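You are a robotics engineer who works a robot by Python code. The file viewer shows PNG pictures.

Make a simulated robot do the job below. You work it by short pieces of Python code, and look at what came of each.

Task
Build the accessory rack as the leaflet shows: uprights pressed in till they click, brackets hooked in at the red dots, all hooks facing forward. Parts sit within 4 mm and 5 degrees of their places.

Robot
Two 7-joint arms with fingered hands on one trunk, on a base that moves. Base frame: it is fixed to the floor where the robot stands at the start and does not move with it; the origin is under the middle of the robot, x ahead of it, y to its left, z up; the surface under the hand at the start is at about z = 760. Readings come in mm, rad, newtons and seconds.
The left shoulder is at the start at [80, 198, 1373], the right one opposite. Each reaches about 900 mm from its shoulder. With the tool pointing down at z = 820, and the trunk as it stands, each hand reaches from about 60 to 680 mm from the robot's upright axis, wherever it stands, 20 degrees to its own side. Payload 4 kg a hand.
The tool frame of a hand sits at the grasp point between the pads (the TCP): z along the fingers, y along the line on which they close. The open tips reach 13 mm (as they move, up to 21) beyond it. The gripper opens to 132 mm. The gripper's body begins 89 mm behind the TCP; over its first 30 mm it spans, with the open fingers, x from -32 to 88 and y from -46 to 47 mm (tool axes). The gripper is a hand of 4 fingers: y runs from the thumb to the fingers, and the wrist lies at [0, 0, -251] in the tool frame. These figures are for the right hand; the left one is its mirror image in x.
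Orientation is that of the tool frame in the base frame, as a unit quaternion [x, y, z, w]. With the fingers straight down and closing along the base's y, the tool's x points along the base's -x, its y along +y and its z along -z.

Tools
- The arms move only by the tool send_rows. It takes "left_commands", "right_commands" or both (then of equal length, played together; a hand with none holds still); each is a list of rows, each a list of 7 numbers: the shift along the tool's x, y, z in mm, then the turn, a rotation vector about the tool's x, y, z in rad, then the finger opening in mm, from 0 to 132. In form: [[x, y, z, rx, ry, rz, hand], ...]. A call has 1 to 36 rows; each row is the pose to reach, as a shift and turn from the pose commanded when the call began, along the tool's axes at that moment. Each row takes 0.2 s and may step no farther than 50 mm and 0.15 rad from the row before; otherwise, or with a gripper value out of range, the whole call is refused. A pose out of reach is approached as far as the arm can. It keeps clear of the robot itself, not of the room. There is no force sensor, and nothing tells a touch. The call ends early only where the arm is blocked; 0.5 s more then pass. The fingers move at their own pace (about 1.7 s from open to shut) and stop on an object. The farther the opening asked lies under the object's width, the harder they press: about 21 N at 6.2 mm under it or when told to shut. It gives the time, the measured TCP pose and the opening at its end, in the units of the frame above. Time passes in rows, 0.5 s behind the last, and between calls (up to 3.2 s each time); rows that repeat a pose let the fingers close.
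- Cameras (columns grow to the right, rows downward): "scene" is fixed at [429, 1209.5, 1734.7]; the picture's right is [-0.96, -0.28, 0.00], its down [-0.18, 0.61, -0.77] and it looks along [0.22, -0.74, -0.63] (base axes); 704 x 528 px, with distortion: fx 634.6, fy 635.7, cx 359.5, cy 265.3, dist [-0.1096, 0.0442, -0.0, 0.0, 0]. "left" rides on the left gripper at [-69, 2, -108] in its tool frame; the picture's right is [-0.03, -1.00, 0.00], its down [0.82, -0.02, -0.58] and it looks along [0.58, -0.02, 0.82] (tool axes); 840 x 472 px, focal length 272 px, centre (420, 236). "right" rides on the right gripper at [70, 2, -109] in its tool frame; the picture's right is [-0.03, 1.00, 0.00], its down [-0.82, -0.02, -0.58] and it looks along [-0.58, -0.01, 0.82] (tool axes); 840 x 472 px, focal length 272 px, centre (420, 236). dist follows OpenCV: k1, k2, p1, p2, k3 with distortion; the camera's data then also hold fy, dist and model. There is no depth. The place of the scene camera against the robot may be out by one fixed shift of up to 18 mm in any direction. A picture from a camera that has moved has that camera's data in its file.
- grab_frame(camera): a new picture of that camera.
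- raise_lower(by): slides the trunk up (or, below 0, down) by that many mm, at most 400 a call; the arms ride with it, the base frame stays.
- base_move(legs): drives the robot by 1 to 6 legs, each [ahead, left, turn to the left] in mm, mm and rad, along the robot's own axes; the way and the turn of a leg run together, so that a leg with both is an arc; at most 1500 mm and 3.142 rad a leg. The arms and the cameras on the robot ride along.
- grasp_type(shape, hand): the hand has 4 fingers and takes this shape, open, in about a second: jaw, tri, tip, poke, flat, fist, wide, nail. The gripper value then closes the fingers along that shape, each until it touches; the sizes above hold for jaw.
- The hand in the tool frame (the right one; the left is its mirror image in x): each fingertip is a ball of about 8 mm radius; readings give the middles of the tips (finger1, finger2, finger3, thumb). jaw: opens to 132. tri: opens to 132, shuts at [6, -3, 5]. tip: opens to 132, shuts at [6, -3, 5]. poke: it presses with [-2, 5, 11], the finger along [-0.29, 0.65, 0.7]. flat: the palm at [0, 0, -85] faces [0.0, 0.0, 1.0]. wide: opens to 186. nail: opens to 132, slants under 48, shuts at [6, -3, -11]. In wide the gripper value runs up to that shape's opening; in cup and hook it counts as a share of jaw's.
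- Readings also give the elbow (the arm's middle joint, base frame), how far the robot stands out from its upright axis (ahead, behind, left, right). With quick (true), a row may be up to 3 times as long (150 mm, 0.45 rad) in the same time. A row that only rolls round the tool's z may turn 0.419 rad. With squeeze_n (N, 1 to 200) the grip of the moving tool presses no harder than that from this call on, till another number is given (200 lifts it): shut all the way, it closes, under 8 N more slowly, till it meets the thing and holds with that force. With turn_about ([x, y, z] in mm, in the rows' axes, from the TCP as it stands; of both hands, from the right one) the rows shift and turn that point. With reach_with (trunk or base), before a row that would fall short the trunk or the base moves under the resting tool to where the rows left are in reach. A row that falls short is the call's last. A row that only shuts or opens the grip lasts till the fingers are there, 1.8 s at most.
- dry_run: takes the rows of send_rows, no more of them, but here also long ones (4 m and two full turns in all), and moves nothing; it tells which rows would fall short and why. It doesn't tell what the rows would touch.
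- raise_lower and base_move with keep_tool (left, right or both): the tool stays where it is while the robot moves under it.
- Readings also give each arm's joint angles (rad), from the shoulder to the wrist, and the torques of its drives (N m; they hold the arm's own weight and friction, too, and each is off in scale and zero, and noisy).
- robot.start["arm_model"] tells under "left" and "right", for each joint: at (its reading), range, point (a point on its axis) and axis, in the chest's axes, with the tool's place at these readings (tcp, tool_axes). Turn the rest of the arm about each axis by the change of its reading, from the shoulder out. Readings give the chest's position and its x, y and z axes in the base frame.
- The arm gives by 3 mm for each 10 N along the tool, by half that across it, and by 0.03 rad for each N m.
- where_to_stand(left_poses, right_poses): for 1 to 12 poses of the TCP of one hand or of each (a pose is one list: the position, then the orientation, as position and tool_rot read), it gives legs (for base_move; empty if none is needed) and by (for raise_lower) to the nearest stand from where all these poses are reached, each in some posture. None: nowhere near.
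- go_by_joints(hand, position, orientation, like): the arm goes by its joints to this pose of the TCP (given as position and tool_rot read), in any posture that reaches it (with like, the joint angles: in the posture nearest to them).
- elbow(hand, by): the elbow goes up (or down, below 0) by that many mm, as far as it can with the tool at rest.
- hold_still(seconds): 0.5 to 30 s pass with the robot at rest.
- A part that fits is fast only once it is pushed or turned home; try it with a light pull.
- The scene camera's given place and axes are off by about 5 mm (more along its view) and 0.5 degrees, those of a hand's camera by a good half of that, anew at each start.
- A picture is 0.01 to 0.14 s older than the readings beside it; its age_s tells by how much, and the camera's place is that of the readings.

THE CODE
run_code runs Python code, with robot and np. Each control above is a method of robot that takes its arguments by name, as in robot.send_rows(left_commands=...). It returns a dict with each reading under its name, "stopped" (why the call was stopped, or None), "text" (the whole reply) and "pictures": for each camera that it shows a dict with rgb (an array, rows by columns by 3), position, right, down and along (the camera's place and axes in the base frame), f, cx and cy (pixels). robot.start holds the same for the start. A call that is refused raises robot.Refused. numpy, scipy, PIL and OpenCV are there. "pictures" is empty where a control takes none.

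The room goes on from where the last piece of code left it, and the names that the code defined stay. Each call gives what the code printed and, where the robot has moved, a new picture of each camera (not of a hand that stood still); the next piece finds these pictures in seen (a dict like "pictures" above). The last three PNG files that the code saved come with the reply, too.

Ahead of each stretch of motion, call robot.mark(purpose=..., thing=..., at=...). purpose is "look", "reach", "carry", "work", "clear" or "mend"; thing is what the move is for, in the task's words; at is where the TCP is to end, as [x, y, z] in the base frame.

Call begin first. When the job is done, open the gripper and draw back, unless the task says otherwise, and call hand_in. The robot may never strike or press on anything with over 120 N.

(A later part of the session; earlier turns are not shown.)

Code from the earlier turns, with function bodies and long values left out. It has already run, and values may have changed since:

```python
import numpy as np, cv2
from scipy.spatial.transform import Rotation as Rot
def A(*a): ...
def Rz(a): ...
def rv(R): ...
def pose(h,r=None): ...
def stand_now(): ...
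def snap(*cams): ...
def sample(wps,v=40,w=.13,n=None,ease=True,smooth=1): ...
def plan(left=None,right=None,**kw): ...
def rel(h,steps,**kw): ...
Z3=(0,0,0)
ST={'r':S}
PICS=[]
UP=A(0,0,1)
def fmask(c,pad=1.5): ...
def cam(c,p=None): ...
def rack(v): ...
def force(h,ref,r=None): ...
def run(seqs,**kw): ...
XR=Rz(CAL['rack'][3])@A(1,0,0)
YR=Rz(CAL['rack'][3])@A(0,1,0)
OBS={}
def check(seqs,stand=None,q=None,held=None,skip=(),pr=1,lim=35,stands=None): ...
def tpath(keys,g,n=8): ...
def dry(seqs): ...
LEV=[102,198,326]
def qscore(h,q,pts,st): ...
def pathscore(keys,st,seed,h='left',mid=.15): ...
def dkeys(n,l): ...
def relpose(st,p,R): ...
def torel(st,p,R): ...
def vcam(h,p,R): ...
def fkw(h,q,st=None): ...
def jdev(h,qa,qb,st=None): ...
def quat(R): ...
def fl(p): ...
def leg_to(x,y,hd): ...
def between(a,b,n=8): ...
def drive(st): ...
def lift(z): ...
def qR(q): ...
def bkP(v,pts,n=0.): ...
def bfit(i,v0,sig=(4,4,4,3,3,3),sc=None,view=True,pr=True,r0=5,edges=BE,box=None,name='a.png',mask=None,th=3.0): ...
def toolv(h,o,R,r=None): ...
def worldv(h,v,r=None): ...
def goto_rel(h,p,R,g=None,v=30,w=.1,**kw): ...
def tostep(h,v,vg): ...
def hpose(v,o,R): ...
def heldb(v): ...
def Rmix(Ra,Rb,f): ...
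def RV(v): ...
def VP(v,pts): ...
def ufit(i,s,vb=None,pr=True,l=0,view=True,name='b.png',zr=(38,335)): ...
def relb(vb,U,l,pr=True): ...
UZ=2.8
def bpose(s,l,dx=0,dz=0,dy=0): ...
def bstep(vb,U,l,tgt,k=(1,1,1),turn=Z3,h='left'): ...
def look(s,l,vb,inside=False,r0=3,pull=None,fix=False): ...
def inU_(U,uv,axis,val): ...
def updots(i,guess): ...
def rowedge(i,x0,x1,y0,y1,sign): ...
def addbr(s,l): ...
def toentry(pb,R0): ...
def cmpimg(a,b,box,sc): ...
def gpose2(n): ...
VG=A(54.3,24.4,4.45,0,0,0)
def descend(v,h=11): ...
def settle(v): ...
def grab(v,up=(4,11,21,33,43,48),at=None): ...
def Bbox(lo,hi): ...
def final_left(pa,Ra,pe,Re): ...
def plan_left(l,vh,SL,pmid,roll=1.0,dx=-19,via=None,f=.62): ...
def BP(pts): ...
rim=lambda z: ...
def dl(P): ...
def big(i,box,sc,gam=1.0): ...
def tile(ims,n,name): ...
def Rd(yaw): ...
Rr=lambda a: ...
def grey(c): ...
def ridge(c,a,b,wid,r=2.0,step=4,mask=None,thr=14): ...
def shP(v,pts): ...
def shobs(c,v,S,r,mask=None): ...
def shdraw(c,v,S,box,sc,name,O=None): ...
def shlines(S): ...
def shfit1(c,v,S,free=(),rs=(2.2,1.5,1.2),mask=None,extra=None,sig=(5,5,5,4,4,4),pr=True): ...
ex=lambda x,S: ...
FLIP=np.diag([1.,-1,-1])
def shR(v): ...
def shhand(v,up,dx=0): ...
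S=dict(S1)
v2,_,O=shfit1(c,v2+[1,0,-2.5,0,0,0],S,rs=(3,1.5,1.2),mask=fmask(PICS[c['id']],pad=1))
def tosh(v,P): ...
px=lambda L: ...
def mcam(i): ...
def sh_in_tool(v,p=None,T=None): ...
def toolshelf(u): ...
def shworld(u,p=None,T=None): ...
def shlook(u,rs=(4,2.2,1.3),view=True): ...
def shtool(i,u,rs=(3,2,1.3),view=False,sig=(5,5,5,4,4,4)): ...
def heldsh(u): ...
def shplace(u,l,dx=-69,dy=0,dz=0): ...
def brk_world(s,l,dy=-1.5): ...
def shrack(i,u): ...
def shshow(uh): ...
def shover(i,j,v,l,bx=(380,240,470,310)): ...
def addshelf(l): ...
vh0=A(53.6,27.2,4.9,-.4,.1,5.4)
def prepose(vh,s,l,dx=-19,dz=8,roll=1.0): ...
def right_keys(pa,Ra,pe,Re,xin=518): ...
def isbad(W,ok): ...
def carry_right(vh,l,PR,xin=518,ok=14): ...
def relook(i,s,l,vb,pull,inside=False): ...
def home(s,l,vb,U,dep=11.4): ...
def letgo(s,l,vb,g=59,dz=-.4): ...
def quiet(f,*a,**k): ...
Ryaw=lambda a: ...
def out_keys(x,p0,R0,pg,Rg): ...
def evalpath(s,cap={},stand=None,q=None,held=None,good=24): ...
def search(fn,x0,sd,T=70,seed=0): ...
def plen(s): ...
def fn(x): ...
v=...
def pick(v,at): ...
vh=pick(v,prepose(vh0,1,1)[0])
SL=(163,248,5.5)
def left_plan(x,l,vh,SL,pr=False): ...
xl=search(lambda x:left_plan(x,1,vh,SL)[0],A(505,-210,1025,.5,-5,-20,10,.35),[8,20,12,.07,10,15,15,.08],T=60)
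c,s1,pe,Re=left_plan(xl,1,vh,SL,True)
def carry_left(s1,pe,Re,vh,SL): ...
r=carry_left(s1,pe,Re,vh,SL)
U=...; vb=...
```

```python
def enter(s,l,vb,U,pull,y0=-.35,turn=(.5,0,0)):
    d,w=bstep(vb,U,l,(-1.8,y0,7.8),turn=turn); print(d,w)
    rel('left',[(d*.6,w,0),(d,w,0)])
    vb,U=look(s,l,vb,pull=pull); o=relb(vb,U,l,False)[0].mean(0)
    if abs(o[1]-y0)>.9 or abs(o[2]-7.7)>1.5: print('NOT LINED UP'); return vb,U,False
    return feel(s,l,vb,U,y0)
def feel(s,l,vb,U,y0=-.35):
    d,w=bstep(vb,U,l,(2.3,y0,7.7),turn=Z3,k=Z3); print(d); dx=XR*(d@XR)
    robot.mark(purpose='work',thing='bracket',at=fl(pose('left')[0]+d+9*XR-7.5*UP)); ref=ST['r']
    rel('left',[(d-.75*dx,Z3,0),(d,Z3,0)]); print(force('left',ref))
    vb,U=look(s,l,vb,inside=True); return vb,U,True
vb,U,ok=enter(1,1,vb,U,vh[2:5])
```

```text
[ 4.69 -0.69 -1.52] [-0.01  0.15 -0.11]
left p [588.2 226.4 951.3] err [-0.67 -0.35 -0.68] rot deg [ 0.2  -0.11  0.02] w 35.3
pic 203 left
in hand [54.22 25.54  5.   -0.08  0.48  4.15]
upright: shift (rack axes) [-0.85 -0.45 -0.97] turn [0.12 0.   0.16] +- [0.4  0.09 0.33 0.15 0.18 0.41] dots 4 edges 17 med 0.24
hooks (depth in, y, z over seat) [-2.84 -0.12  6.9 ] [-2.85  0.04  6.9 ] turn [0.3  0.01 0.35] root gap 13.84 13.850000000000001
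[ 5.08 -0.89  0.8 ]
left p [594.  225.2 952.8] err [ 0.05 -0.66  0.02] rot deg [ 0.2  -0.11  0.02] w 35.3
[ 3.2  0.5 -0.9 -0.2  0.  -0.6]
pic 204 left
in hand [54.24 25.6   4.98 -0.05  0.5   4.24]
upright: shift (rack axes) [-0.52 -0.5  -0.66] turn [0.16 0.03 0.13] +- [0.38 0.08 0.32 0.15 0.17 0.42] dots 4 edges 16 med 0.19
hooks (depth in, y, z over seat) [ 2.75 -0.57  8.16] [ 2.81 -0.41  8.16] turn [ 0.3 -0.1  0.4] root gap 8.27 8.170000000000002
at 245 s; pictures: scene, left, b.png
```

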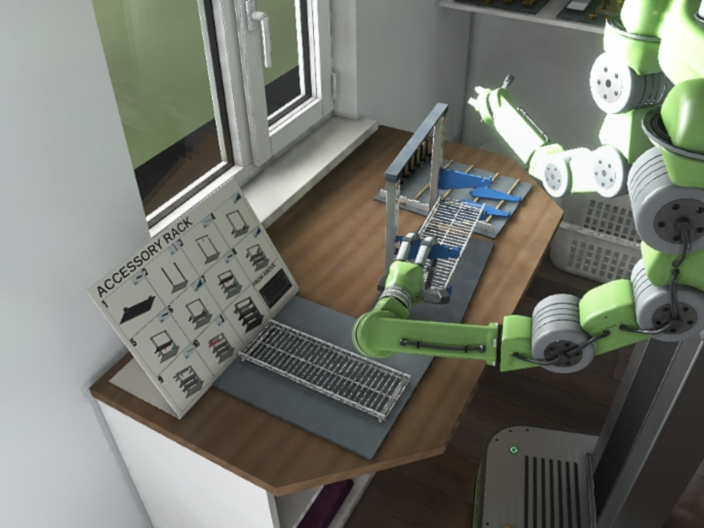

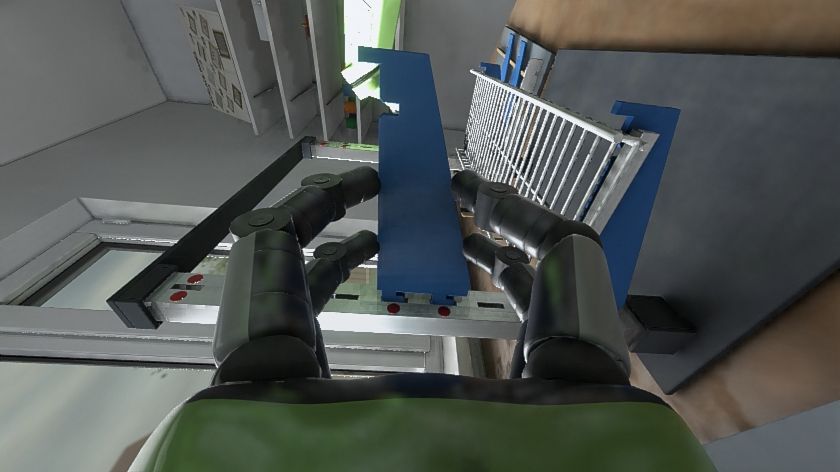

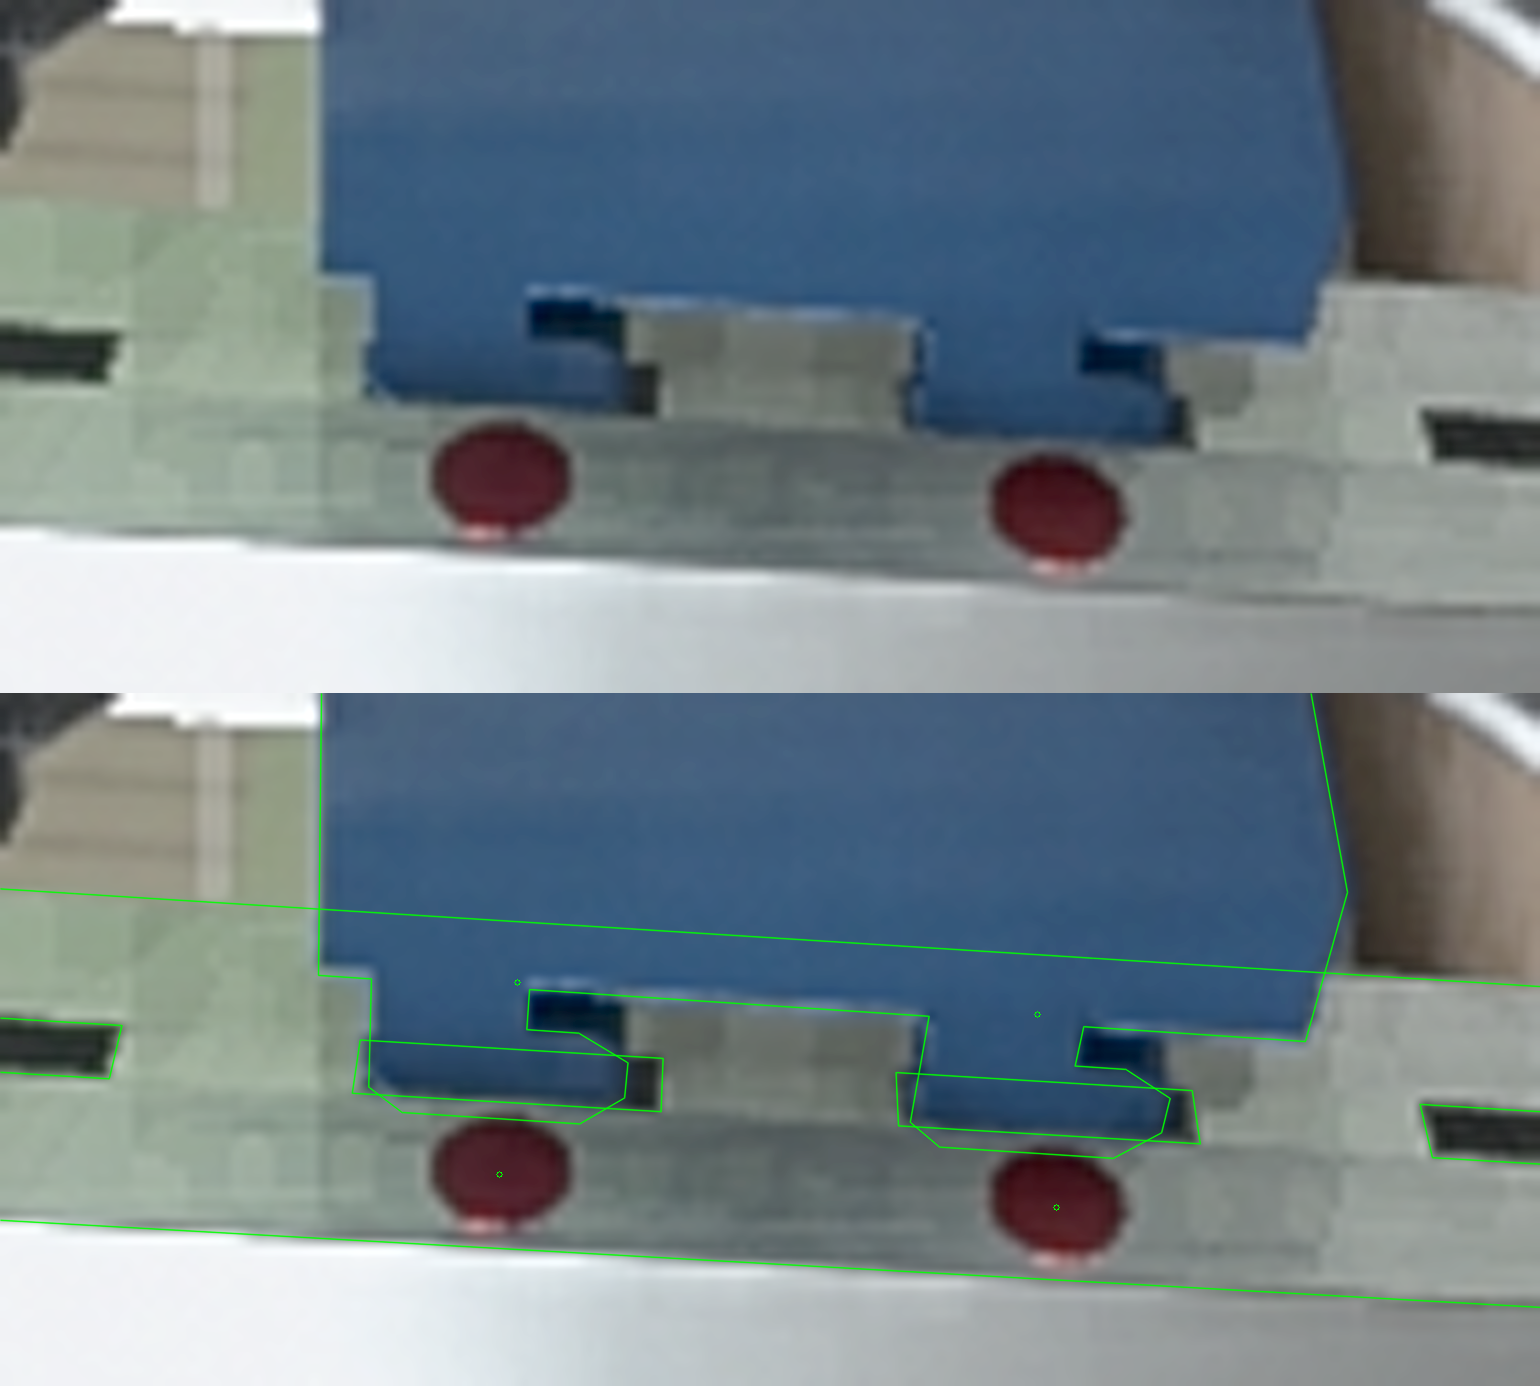

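```python
vb,U,ok=home(1,1,vb,U)
o=relb(vb,U,1,False)[0].mean(0)
if ok and o[2]<1.0 and o[0]>10.6: letgo(1,1,vb,g=62)
```

```text
[ 8.56 -0.99 -0.57]
left p [602.7 224.  952.6] err [ 0.19 -0.87  0.38] rot deg [ 0.2  -0.11  0.02] w 35.3
[-1.6 -0.5  1.   0.3 -0.   0.3]
pic 205 left
in hand [54.21 25.82  5.08 -0.1   0.52  4.4 ]
upright: shift (rack axes) [-0.46 -1.75 -0.78] turn [ 0.2  -0.02 -0.09] +- [0.92 0.26 0.76 0.28 0.35 0.41] dots 3 edges 7 med 0.18
hooks (depth in, y, z over seat) [11.51  0.38  8.35] [11.62  0.5   8.35] turn [ 0.21 -0.21  0.63] root gap -0.47000000000000064 -0.6799999999999997
[-0.16  0.02 -8.25]
left p [602.6 224.7 944.4] err [ 0.25 -0.19  0.43] rot deg [ 0.03 -0.26  0.03] w 35.2
[-1.5  0.1 -0.7  0.2  0.   0. ]
pic 206 left
in hand [54.12 26.28  5.07 -0.13  0.43  4.81]
upright: shift (rack axes) [-1.08 -0.43 -0.48] turn [0.17 0.07 0.01] +- [0.69 0.29 0.63 0.23 0.25 0.4 ] dots 4 edges 11 med 0.18
hooks (depth in, y, z over seat) [11.91 -0.28  0.6 ] [12.41 -0.25  0.6 ] turn [ 0.05 -0.88  0.46] root gap -0.75 -1.63
left p [602.3 224.8 943.9] err [-0.05 -0.09  0.33] rot deg [ 0.2  -0.19  0.11] w 62.7
pic 207 left
in hand [54.38 26.93  5.12 -0.16  1.21  4.94]
upright: shift (rack axes) [-0.22 -1.11  0.06] turn [ 0.1  -0.07 -0.07] +- [0.31 0.1  0.3  0.13 0.14 0.4 ] dots 4 edges 12 med 0.19
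hooks (depth in, y, z over seat) [11.13  0.61  0.1 ] [11.57  0.77  0.1 ] turn [ 0.28 -0.79  1.39] root gap 0.009999999999999787 -0.7699999999999996
at 248 s; pictures: scene, left, b.png
```

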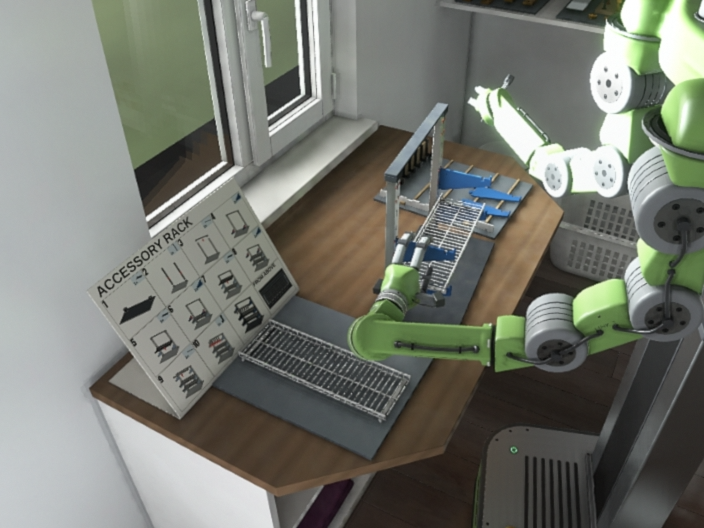

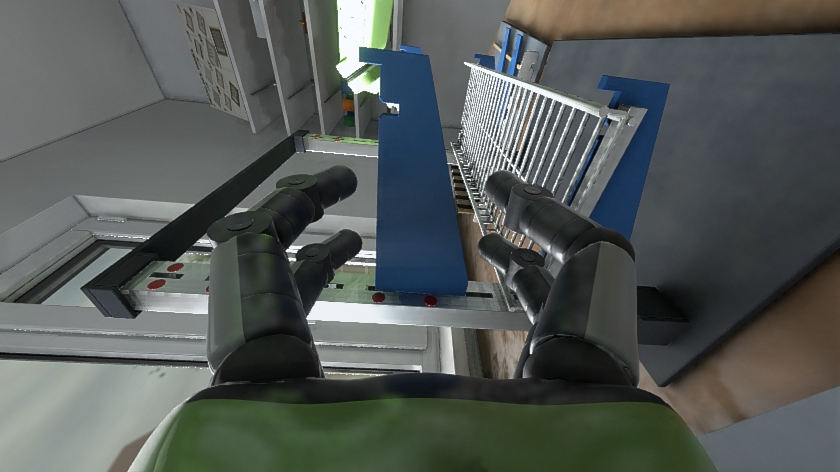

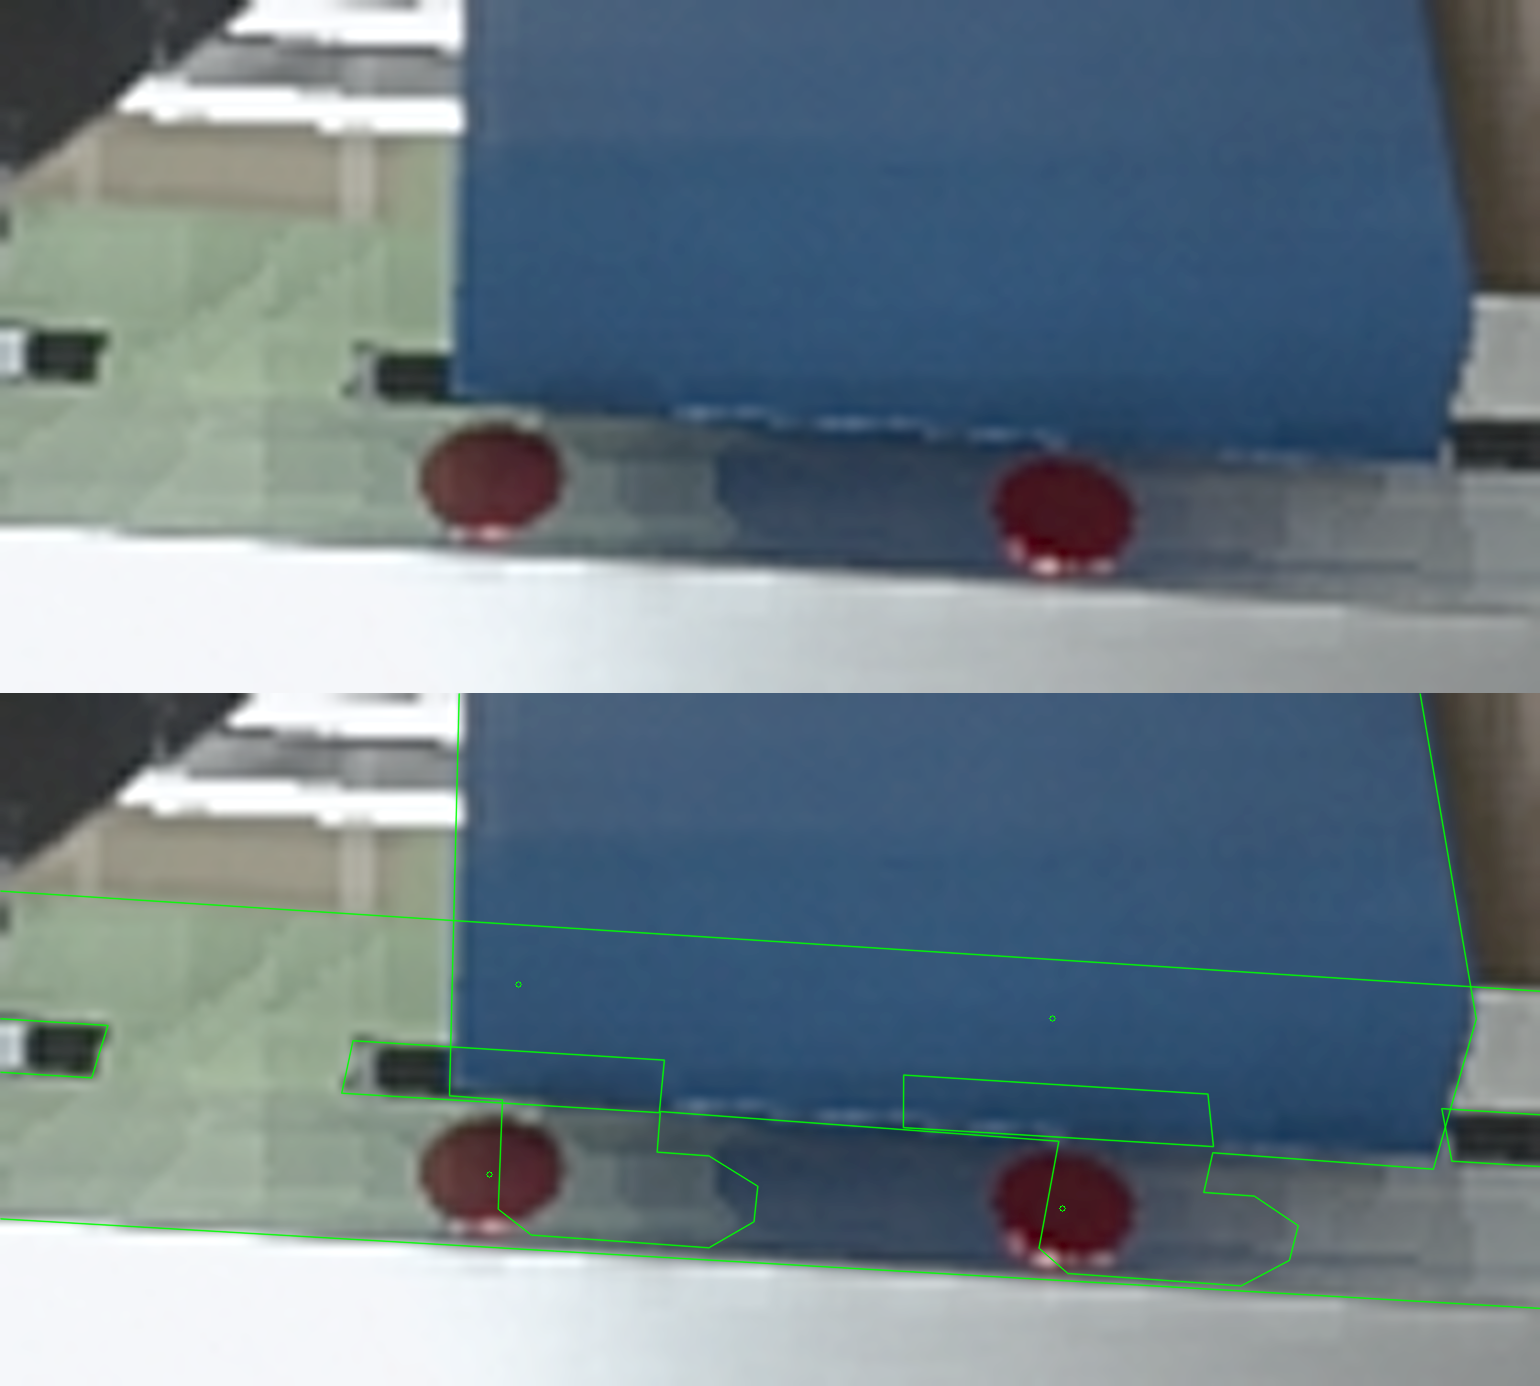

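```python
cs=snap('scene'); cc=cam(cs['id'])
vl=np.r_[shP(v2,[(-2,4.85,-18.7)])[0],0,0,-12.5]; print(vl)
shdraw(cc,vl,S,(230,305,425,430),7,'a.png')
p0,R0=pose('left'); pg,Rg=shhand(vl,0)
keys=[(p0,R0),(p0+18*YR+2*UP,Rr(3)@R0),(p0+60*YR+6*UP+8*XR,Rr(18)@R0),(A(670,362,915),Rmix(R0,Rg,.66)),(A(725,418,865),Rmix(R0,Rg,.96)),(pg+45*UP,Rg)]
wp=tpath(keys,62); n=len(wp)
wp=[(w_[0],w_[1],float(np.interp(i/(n-1),[0,.35,.8,1],[62,62,132,132]))) for i,w_ in enumerate(wp)]
s1=plan(left=wp,v=38,w=.125); Q,i1,W=check(s1,lim=35); dry(s1)
for s in s1['left']: print(np.round(s[0]),round(s[2]))
```

```text
pic 208 scene
[747.13 426.19 787.56   0.     0.   -12.5 ]
left rows 15 {'err': 0.02, 'dq': 0.2, 'q6': 2.24, 'lim': 0.26} q [-0.14  0.41  0.43  0.95  0.8  -2.24 -0.94]
  clear: left/finger/br11 11@0; left/finger/shf0 25@0; left/finger/upL 26@0; left/finger/shelves 27@14; left/finger/br10 30@0; left/finger/rimB0 31@0; left/finger/rimF0 34@0; left/column 49@1; arms 211@(2, 'upper', 'upper')
DRY ['every row is in reach']
[605. 246. 946.] 62
[611. 266. 949.] 62
[617. 283. 949.] 62
[624. 296. 947.] 62
[632. 309. 943.] 62
[641. 322. 937.] 71
[650. 335. 930.] 79
[660. 348. 923.] 91
[670. 362. 915.] 103
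[680. 375. 909.] 111
[691. 390. 900.] 123
[706. 404. 886.] 132
[724. 416. 866.] 132
[740. 424. 843.] 132
[747. 426. 833.] 132
at 248 s; pictures: scene, a.png
```

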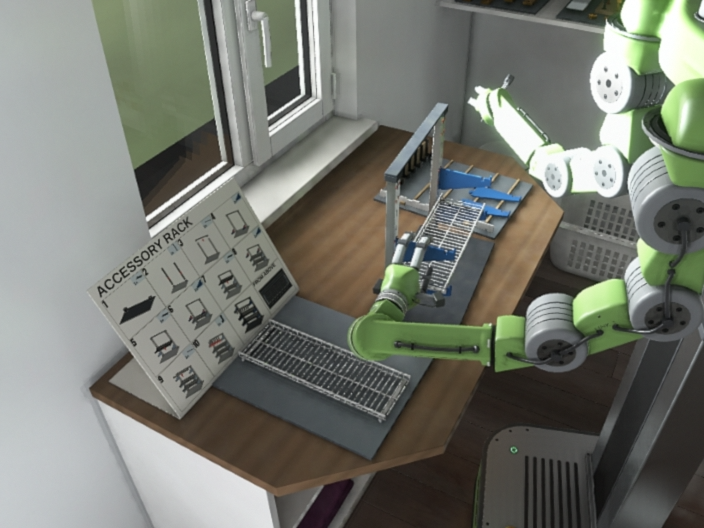

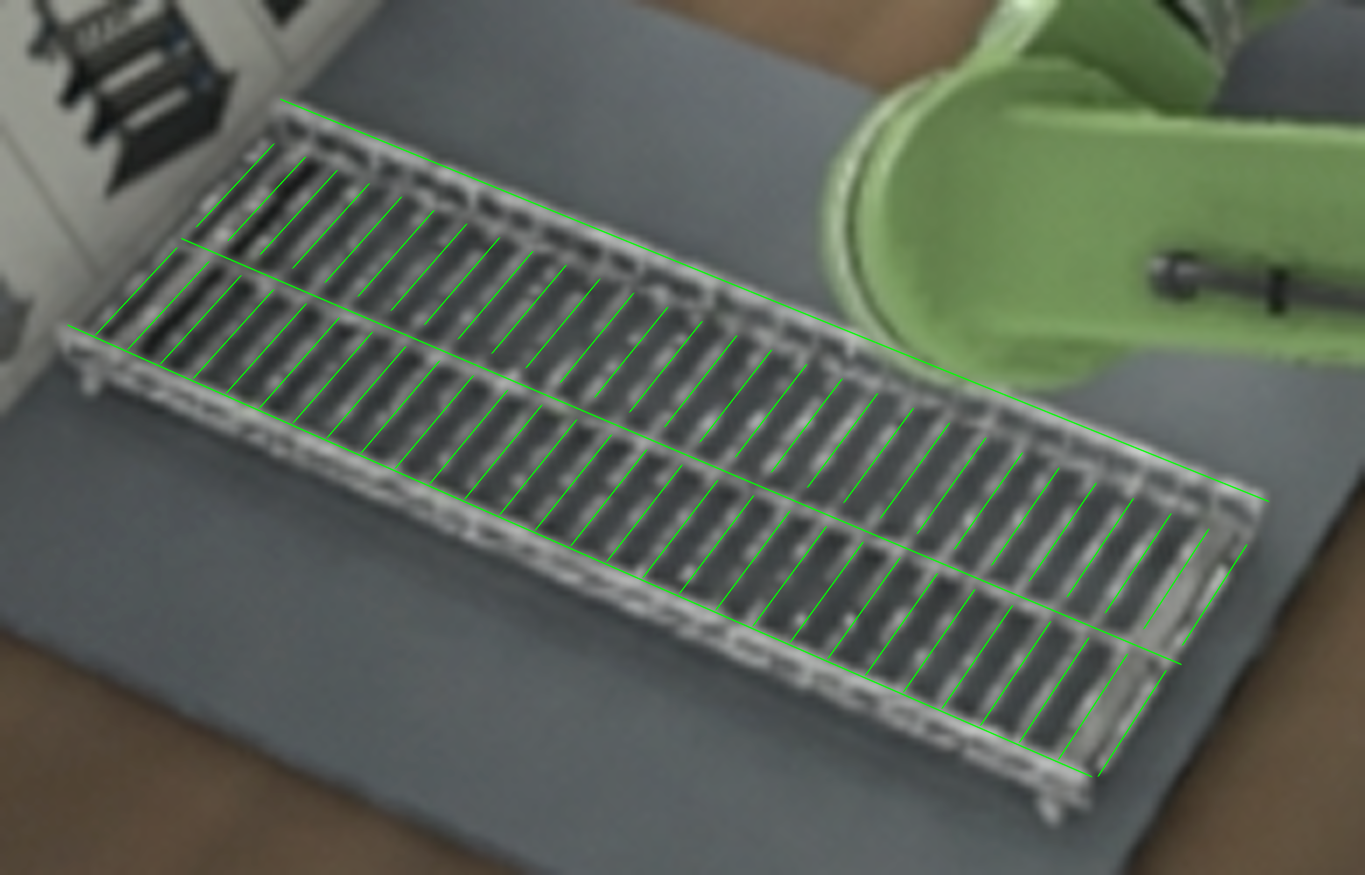

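```python
robot.mark(purpose='reach',thing='wire shelf',at=fl(pg))
r=run(s1); print(r['stopped'],stand_now())
c=snap('left'); c=cam(c['id'])
vl2,_,O=shfit1(c,vl+[2,1.5,0,0,0,0],S,rs=(5,3,1.5,1.2),mask=fmask(PICS[c['id']],pad=1))
shdraw(c,vl2,S,(230,0,620,390),3.5,'a.png',O); u=shtool(c['id'],sh_in_tool(vl2))
```

```text
left err [ 0.47 -2.19  1.54] rot deg [-0.09  0.24 -0.13] w 131.8
None (167.3, 245.0, np.float64(5.278460029301977), 1291.2)
pic 209 left
shelf [747.41 427.14 789.23  -0.19  -0.3  -12.41] +- [0.02 0.03 0.05 0.08 0.03 0.02] lines 65 med 0.06
pic 209 shelf in tool [ 0.7  -3.03 44.61  0.15  0.57 -0.21] lines 65
at 252 s; pictures: scene, left, a.png
```

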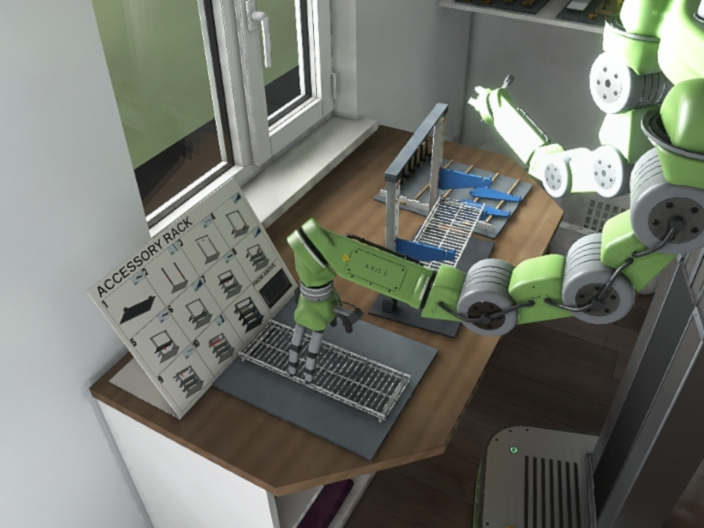

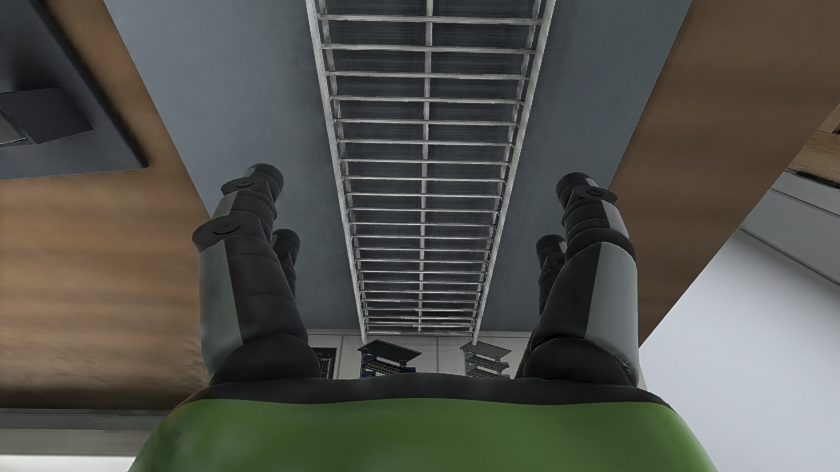

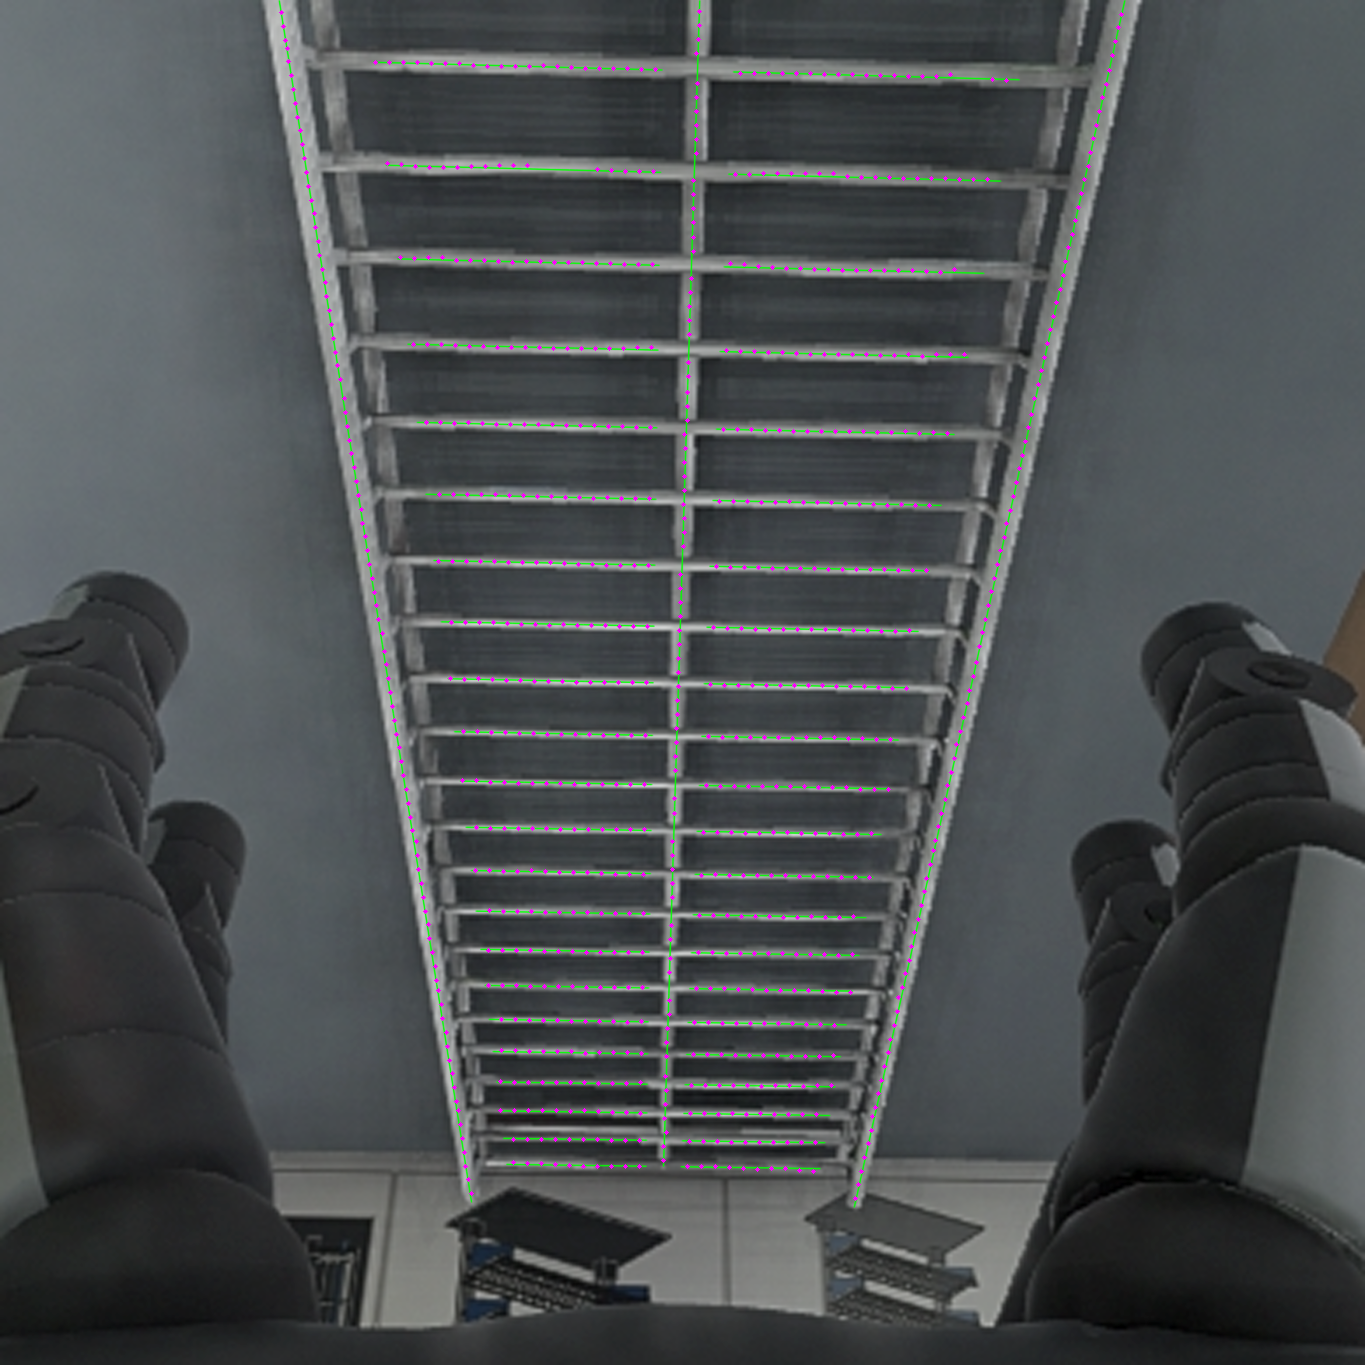

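```python
def shstep(u,ug):
    p,T=pose('left'); v=shworld(u); T2=shR(v)@FLIP@Rot.from_rotvec(np.radians(ug[3:])).as_matrix().T
    return v[:3]-T2@ug[:3]-p,np.degrees(rv(T2@T.T))
UG=A(0,-1.0,.3,1.0,0,0)
d,w=shstep(u,UG); print(d,w)
rel('left',[(d*A(.8,.8,.5),w*.7,132),(d*A(1,1,.88),w,132),(d,w,132)])
c=snap('left'); u=shtool(c['id'],UG,rs=(5,3,1.5))
if abs(u[0])<3 and abs(u[1]+1)<3 and -3<u[2]<2.5:
    rel('left',[(Z3,Z3,0),(Z3,Z3,0)],squeeze_n=10); print(ST['r']['left_fingertips'])
    c=snap('left'); u=shtool(c['id'],u)
    robot.mark(purpose='carry',thing='wire shelf',at=fl(rack((-69,0,LEV[1]+UZ+14))))
    rel('left',[(A(0,0,z),Z3,0) for z in (2,6,13,20)]); print(ST['r']['left_fingertips'])
    c=snap('left'); uh=shtool(c['id'],u,view=True)
```

```text
[  0.94   1.76 -44.3 ] [-0.95 -0.37  0.21]
left p [748.5 426.5 789.8] err [ 0.42 -1.45  1.54] rot deg [-0.12  0.02 -0.34] w 131.8
pic 210 left
pic 210 shelf in tool [ 0.56 -1.71  0.25  1.03 -0.08 -0.16] lines 56
left p [748.4 426.7 789.5] err [ 0.32 -1.25  1.24] rot deg [-0.11  0.14 -0.34] w 109.4
[[-18.7, 60.1, 6.1], [18.3, 59.7, 5.0], [18.0, -61.8, 6.1], [-17.4, -63.1, 5.5]]
pic 211 left
pic 211 shelf in tool [ 0.74 -1.52  0.16  0.97 -0.   -0.16] lines 55
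left p [748.6 425.7 806.8] err [ 0.52 -2.25 -1.46] rot deg [-0.11  0.14 -0.34] w 108.5
[[-18.7, 60.1, 6.1], [18.3, 60.7, 5.9], [18.0, -61.8, 6.1], [-17.4, -63.1, 5.5]]
pic 212 left
pic 212 shelf in tool [ 0.64 -1.44  0.36  0.95  0.51 -0.14] lines 54
at 256 s; pictures: scene, left, a.png
```

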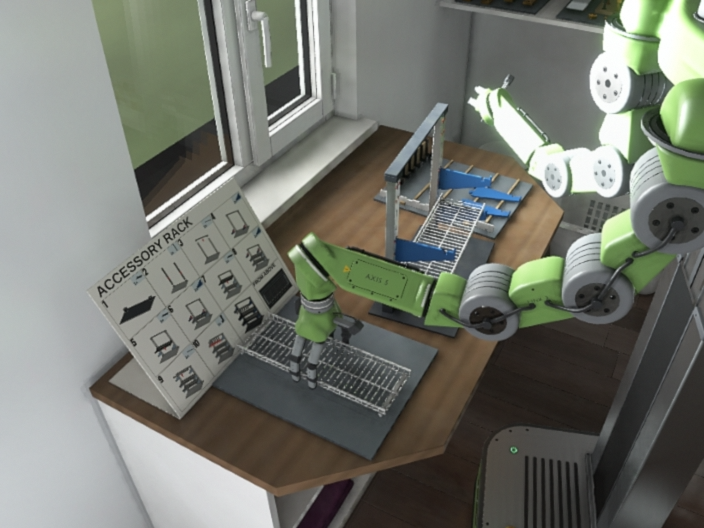

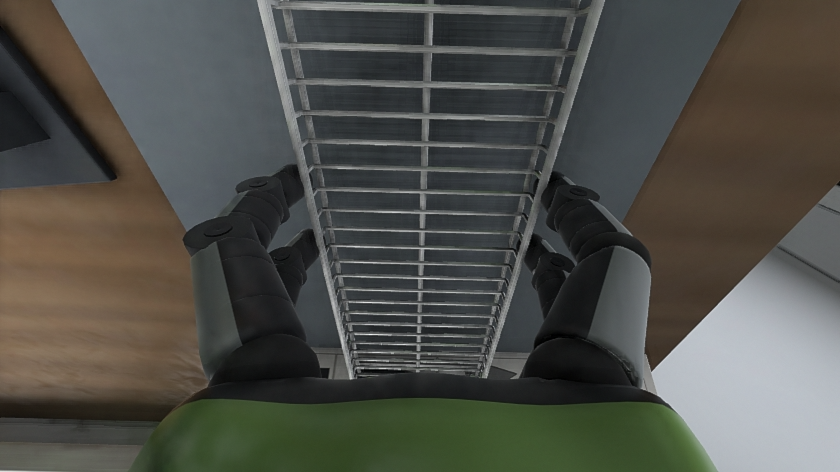

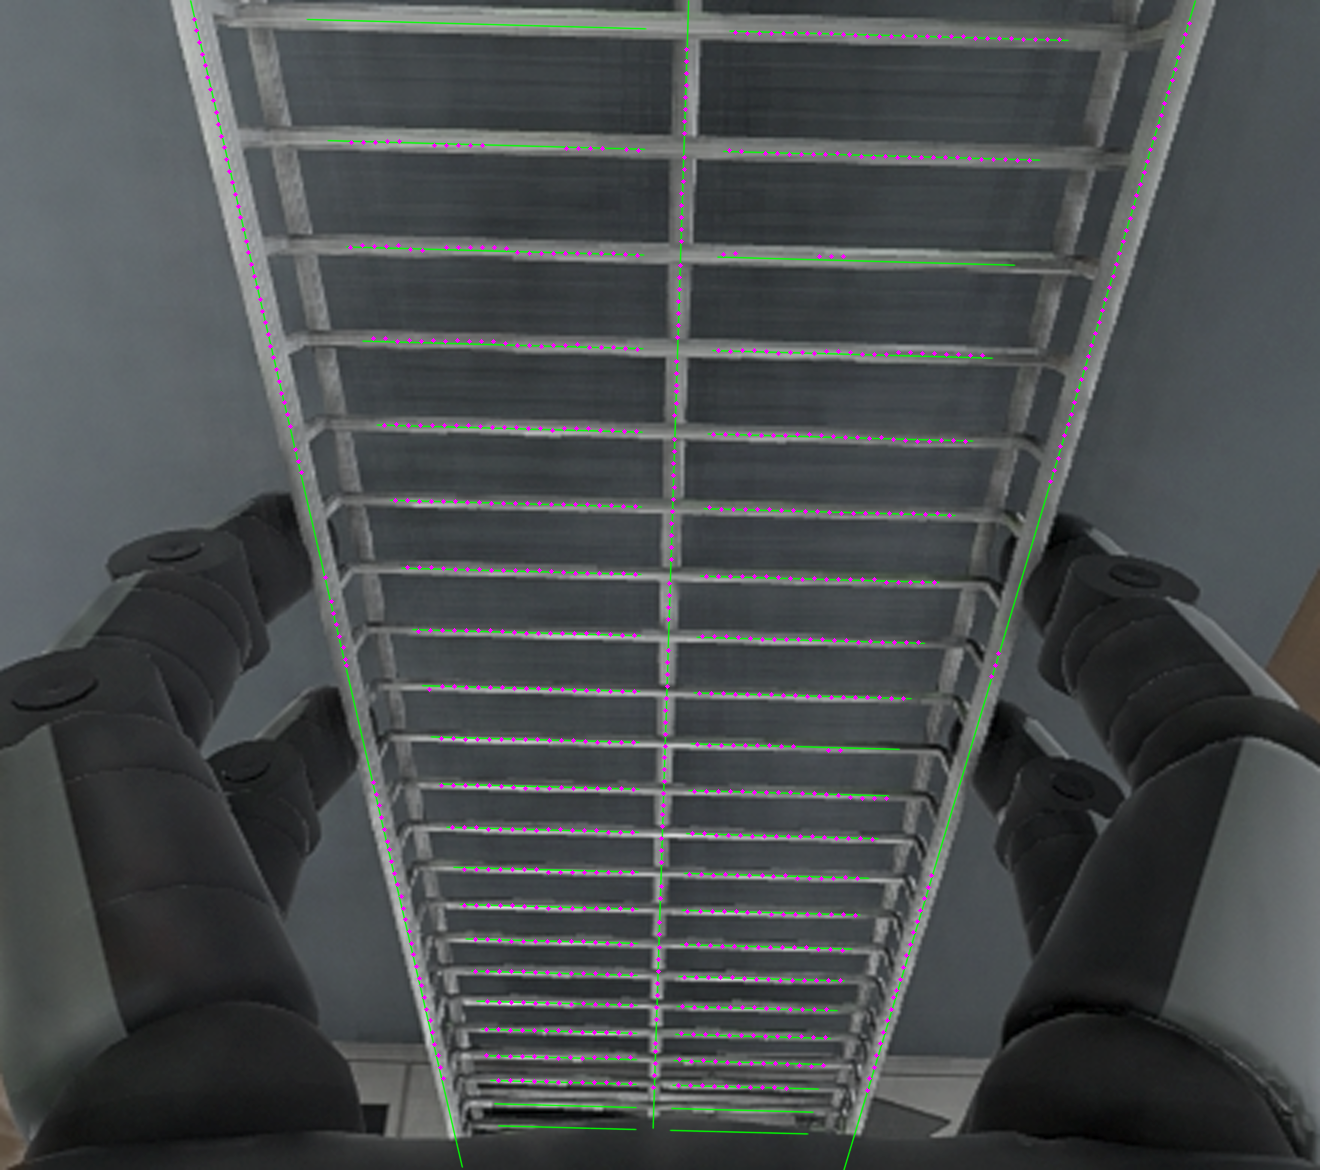

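```python
OBS.pop('shelves',None); OBS['trayL']=Bbox((-80,-110,760),(290,190,768))
s0=stand_now(); sm=tuple(s0[:3])+(1365,); p0,R0=relpose(sm,*torel(s0,*pose('left')))
def shkeys(p0,R0,pe,Re): return [(p0,R0),(A(690,424,935),Rd(4)),(A(594,385,990),Rd(46)),(A(558,280,1012),Rd(74)),(A(562,160,1012),Rmix(Rd(81),Re,.4)),(pe,Re)]
pe,Re=shplace(uh,1,dx=-77,dz=25); print(pe)
s1=sample([(p0,R0,0)]+tpath(shkeys(p0,R0,pe,Re),0),v=36,w=.11)
Q,i1,W=check({'left':s1},stand=sm,held={'left':heldsh(uh)},lim=35)
ps,Rs=shplace(uh,1,dx=-69,dz=12); ps2,_=shplace(uh,1,dx=-69,dz=-2)
check({'left':[(ps,Rs,110),(ps2,Rs,110),(ps2,Rs,130),(ps2+22*UP,Rs,130)]},stand=sm,q=Q,lim=35);
```

```text
[ 573.4    72.1  1006.53]
left rows 21 {'err': 0.03, 'dq': 0.21, 'q6': 2.22, 'lim': 0.19} q [-0.92  0.2   1.19  0.47  0.86 -2.33  1.57]
  clear: left/held/br11 5@10; left/held/br-11 8@20; left/held/upR 11@20; left/held/upL 11@20; left/palm/bar 15@20; left/finger/bar 23@20; left/finger/br11 25@14; left/column 43@6; arms 89@(20, 'held', 'forearm')
left rows 4 {'err': 0.0, 'dq': 0.06, 'q6': 2.25, 'lim': 0.55} q [-0.91  0.23  1.14  0.47  0.84 -2.31  1.55]
  clear: left/palm/bar 7@3; left/finger/bar 18@3; left/neck/bar 30@1; left/camera/bar 34@0; left/column 92@3; arms 104@(3, 'elbow', 'upper')
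at 256 s; pictures: none, as the robot has not moved
```

```python
def shkeys(p0,R0,pe,Re): return [(p0,R0),(A(690,424,940),Rd(4)),(A(594,388,1004),Rd(46)),(A(556,280,1020),Rd(74)),(A(560,160,1018),Rmix(Rd(81),Re,.4)),(pe,Re)]
pe,Re=shplace(uh,1,dx=-79,dz=28)
s1=sample([(p0,R0,0)]+tpath(shkeys(p0,R0,pe,Re),0),v=36,w=.11)
Q,i1,W=check({'left':s1},stand=sm,held={'left':heldsh(uh)},lim=35)
if not isbad(W,10):
    r=lift(1365); print(r['stopped'],stand_now()); p0,R0=pose('left')
    s1=plan(left=tpath(shkeys(p0,R0,pe,Re),0),v=36,w=.11); Q,i1,W=check(s1,held={'left':heldsh(uh)},lim=25); dry(s1)
    if not isbad(W,10):
        r=run(s1); print(r['stopped'],stand_now()); i,j,uh,v=shshow(uh); shover(i,j,v,1,(385,160,490,275))
```

```text
left rows 21 {'err': 0.08, 'dq': 0.21, 'q6': 2.22, 'lim': 0.15} q [-0.93  0.19  1.17  0.52  0.89 -2.37  1.61]
  clear: left/held/br11 11@9; left/held/br-11 11@20; left/held/upR 13@20; left/held/upL 13@20; left/palm/bar 17@20; left/finger/bar 24@20; left/finger/br11 33@14; left/column 42@6; arms 86@(20, 'held', 'forearm')
None (168.0, 245.3, np.float64(5.278460029301977), 1363.1)
left rows 21 {'err': 0.02, 'dq': 0.22, 'q6': 2.24, 'lim': 0.14} q [-0.93  0.2   1.17  0.53  0.9  -2.39  1.62]
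  clear: left/held/br11 11@9; left/held/br-11 11@20; left/held/upR 13@20; left/held/upL 13@20; left/palm/bar 17@20; left/finger/bar 24@20; left/column 43@6; arms 85@(20, 'held', 'forearm')
DRY ['every row is in reach']
left err [2.09 0.47 1.47] rot deg [-0.09 -0.05  0.27] w 107.8
None (166.7, 244.8, np.float64(5.278460029301977), 1363.7)
pic 213 left
pic 213 shelf in tool [ 0.8  -1.1   0.66  1.02  0.2  -0.07] lines 55
pic 214 scene
pic shelf in rack [-75.17  -0.19 243.9 ] [-0.33 -0.1   0.18]
read shelf in rack [-76.63   0.86 244.08] [-0.39  0.01  0.2 ]
at 263 s; pictures: scene, right, left, a.png, b.png
```

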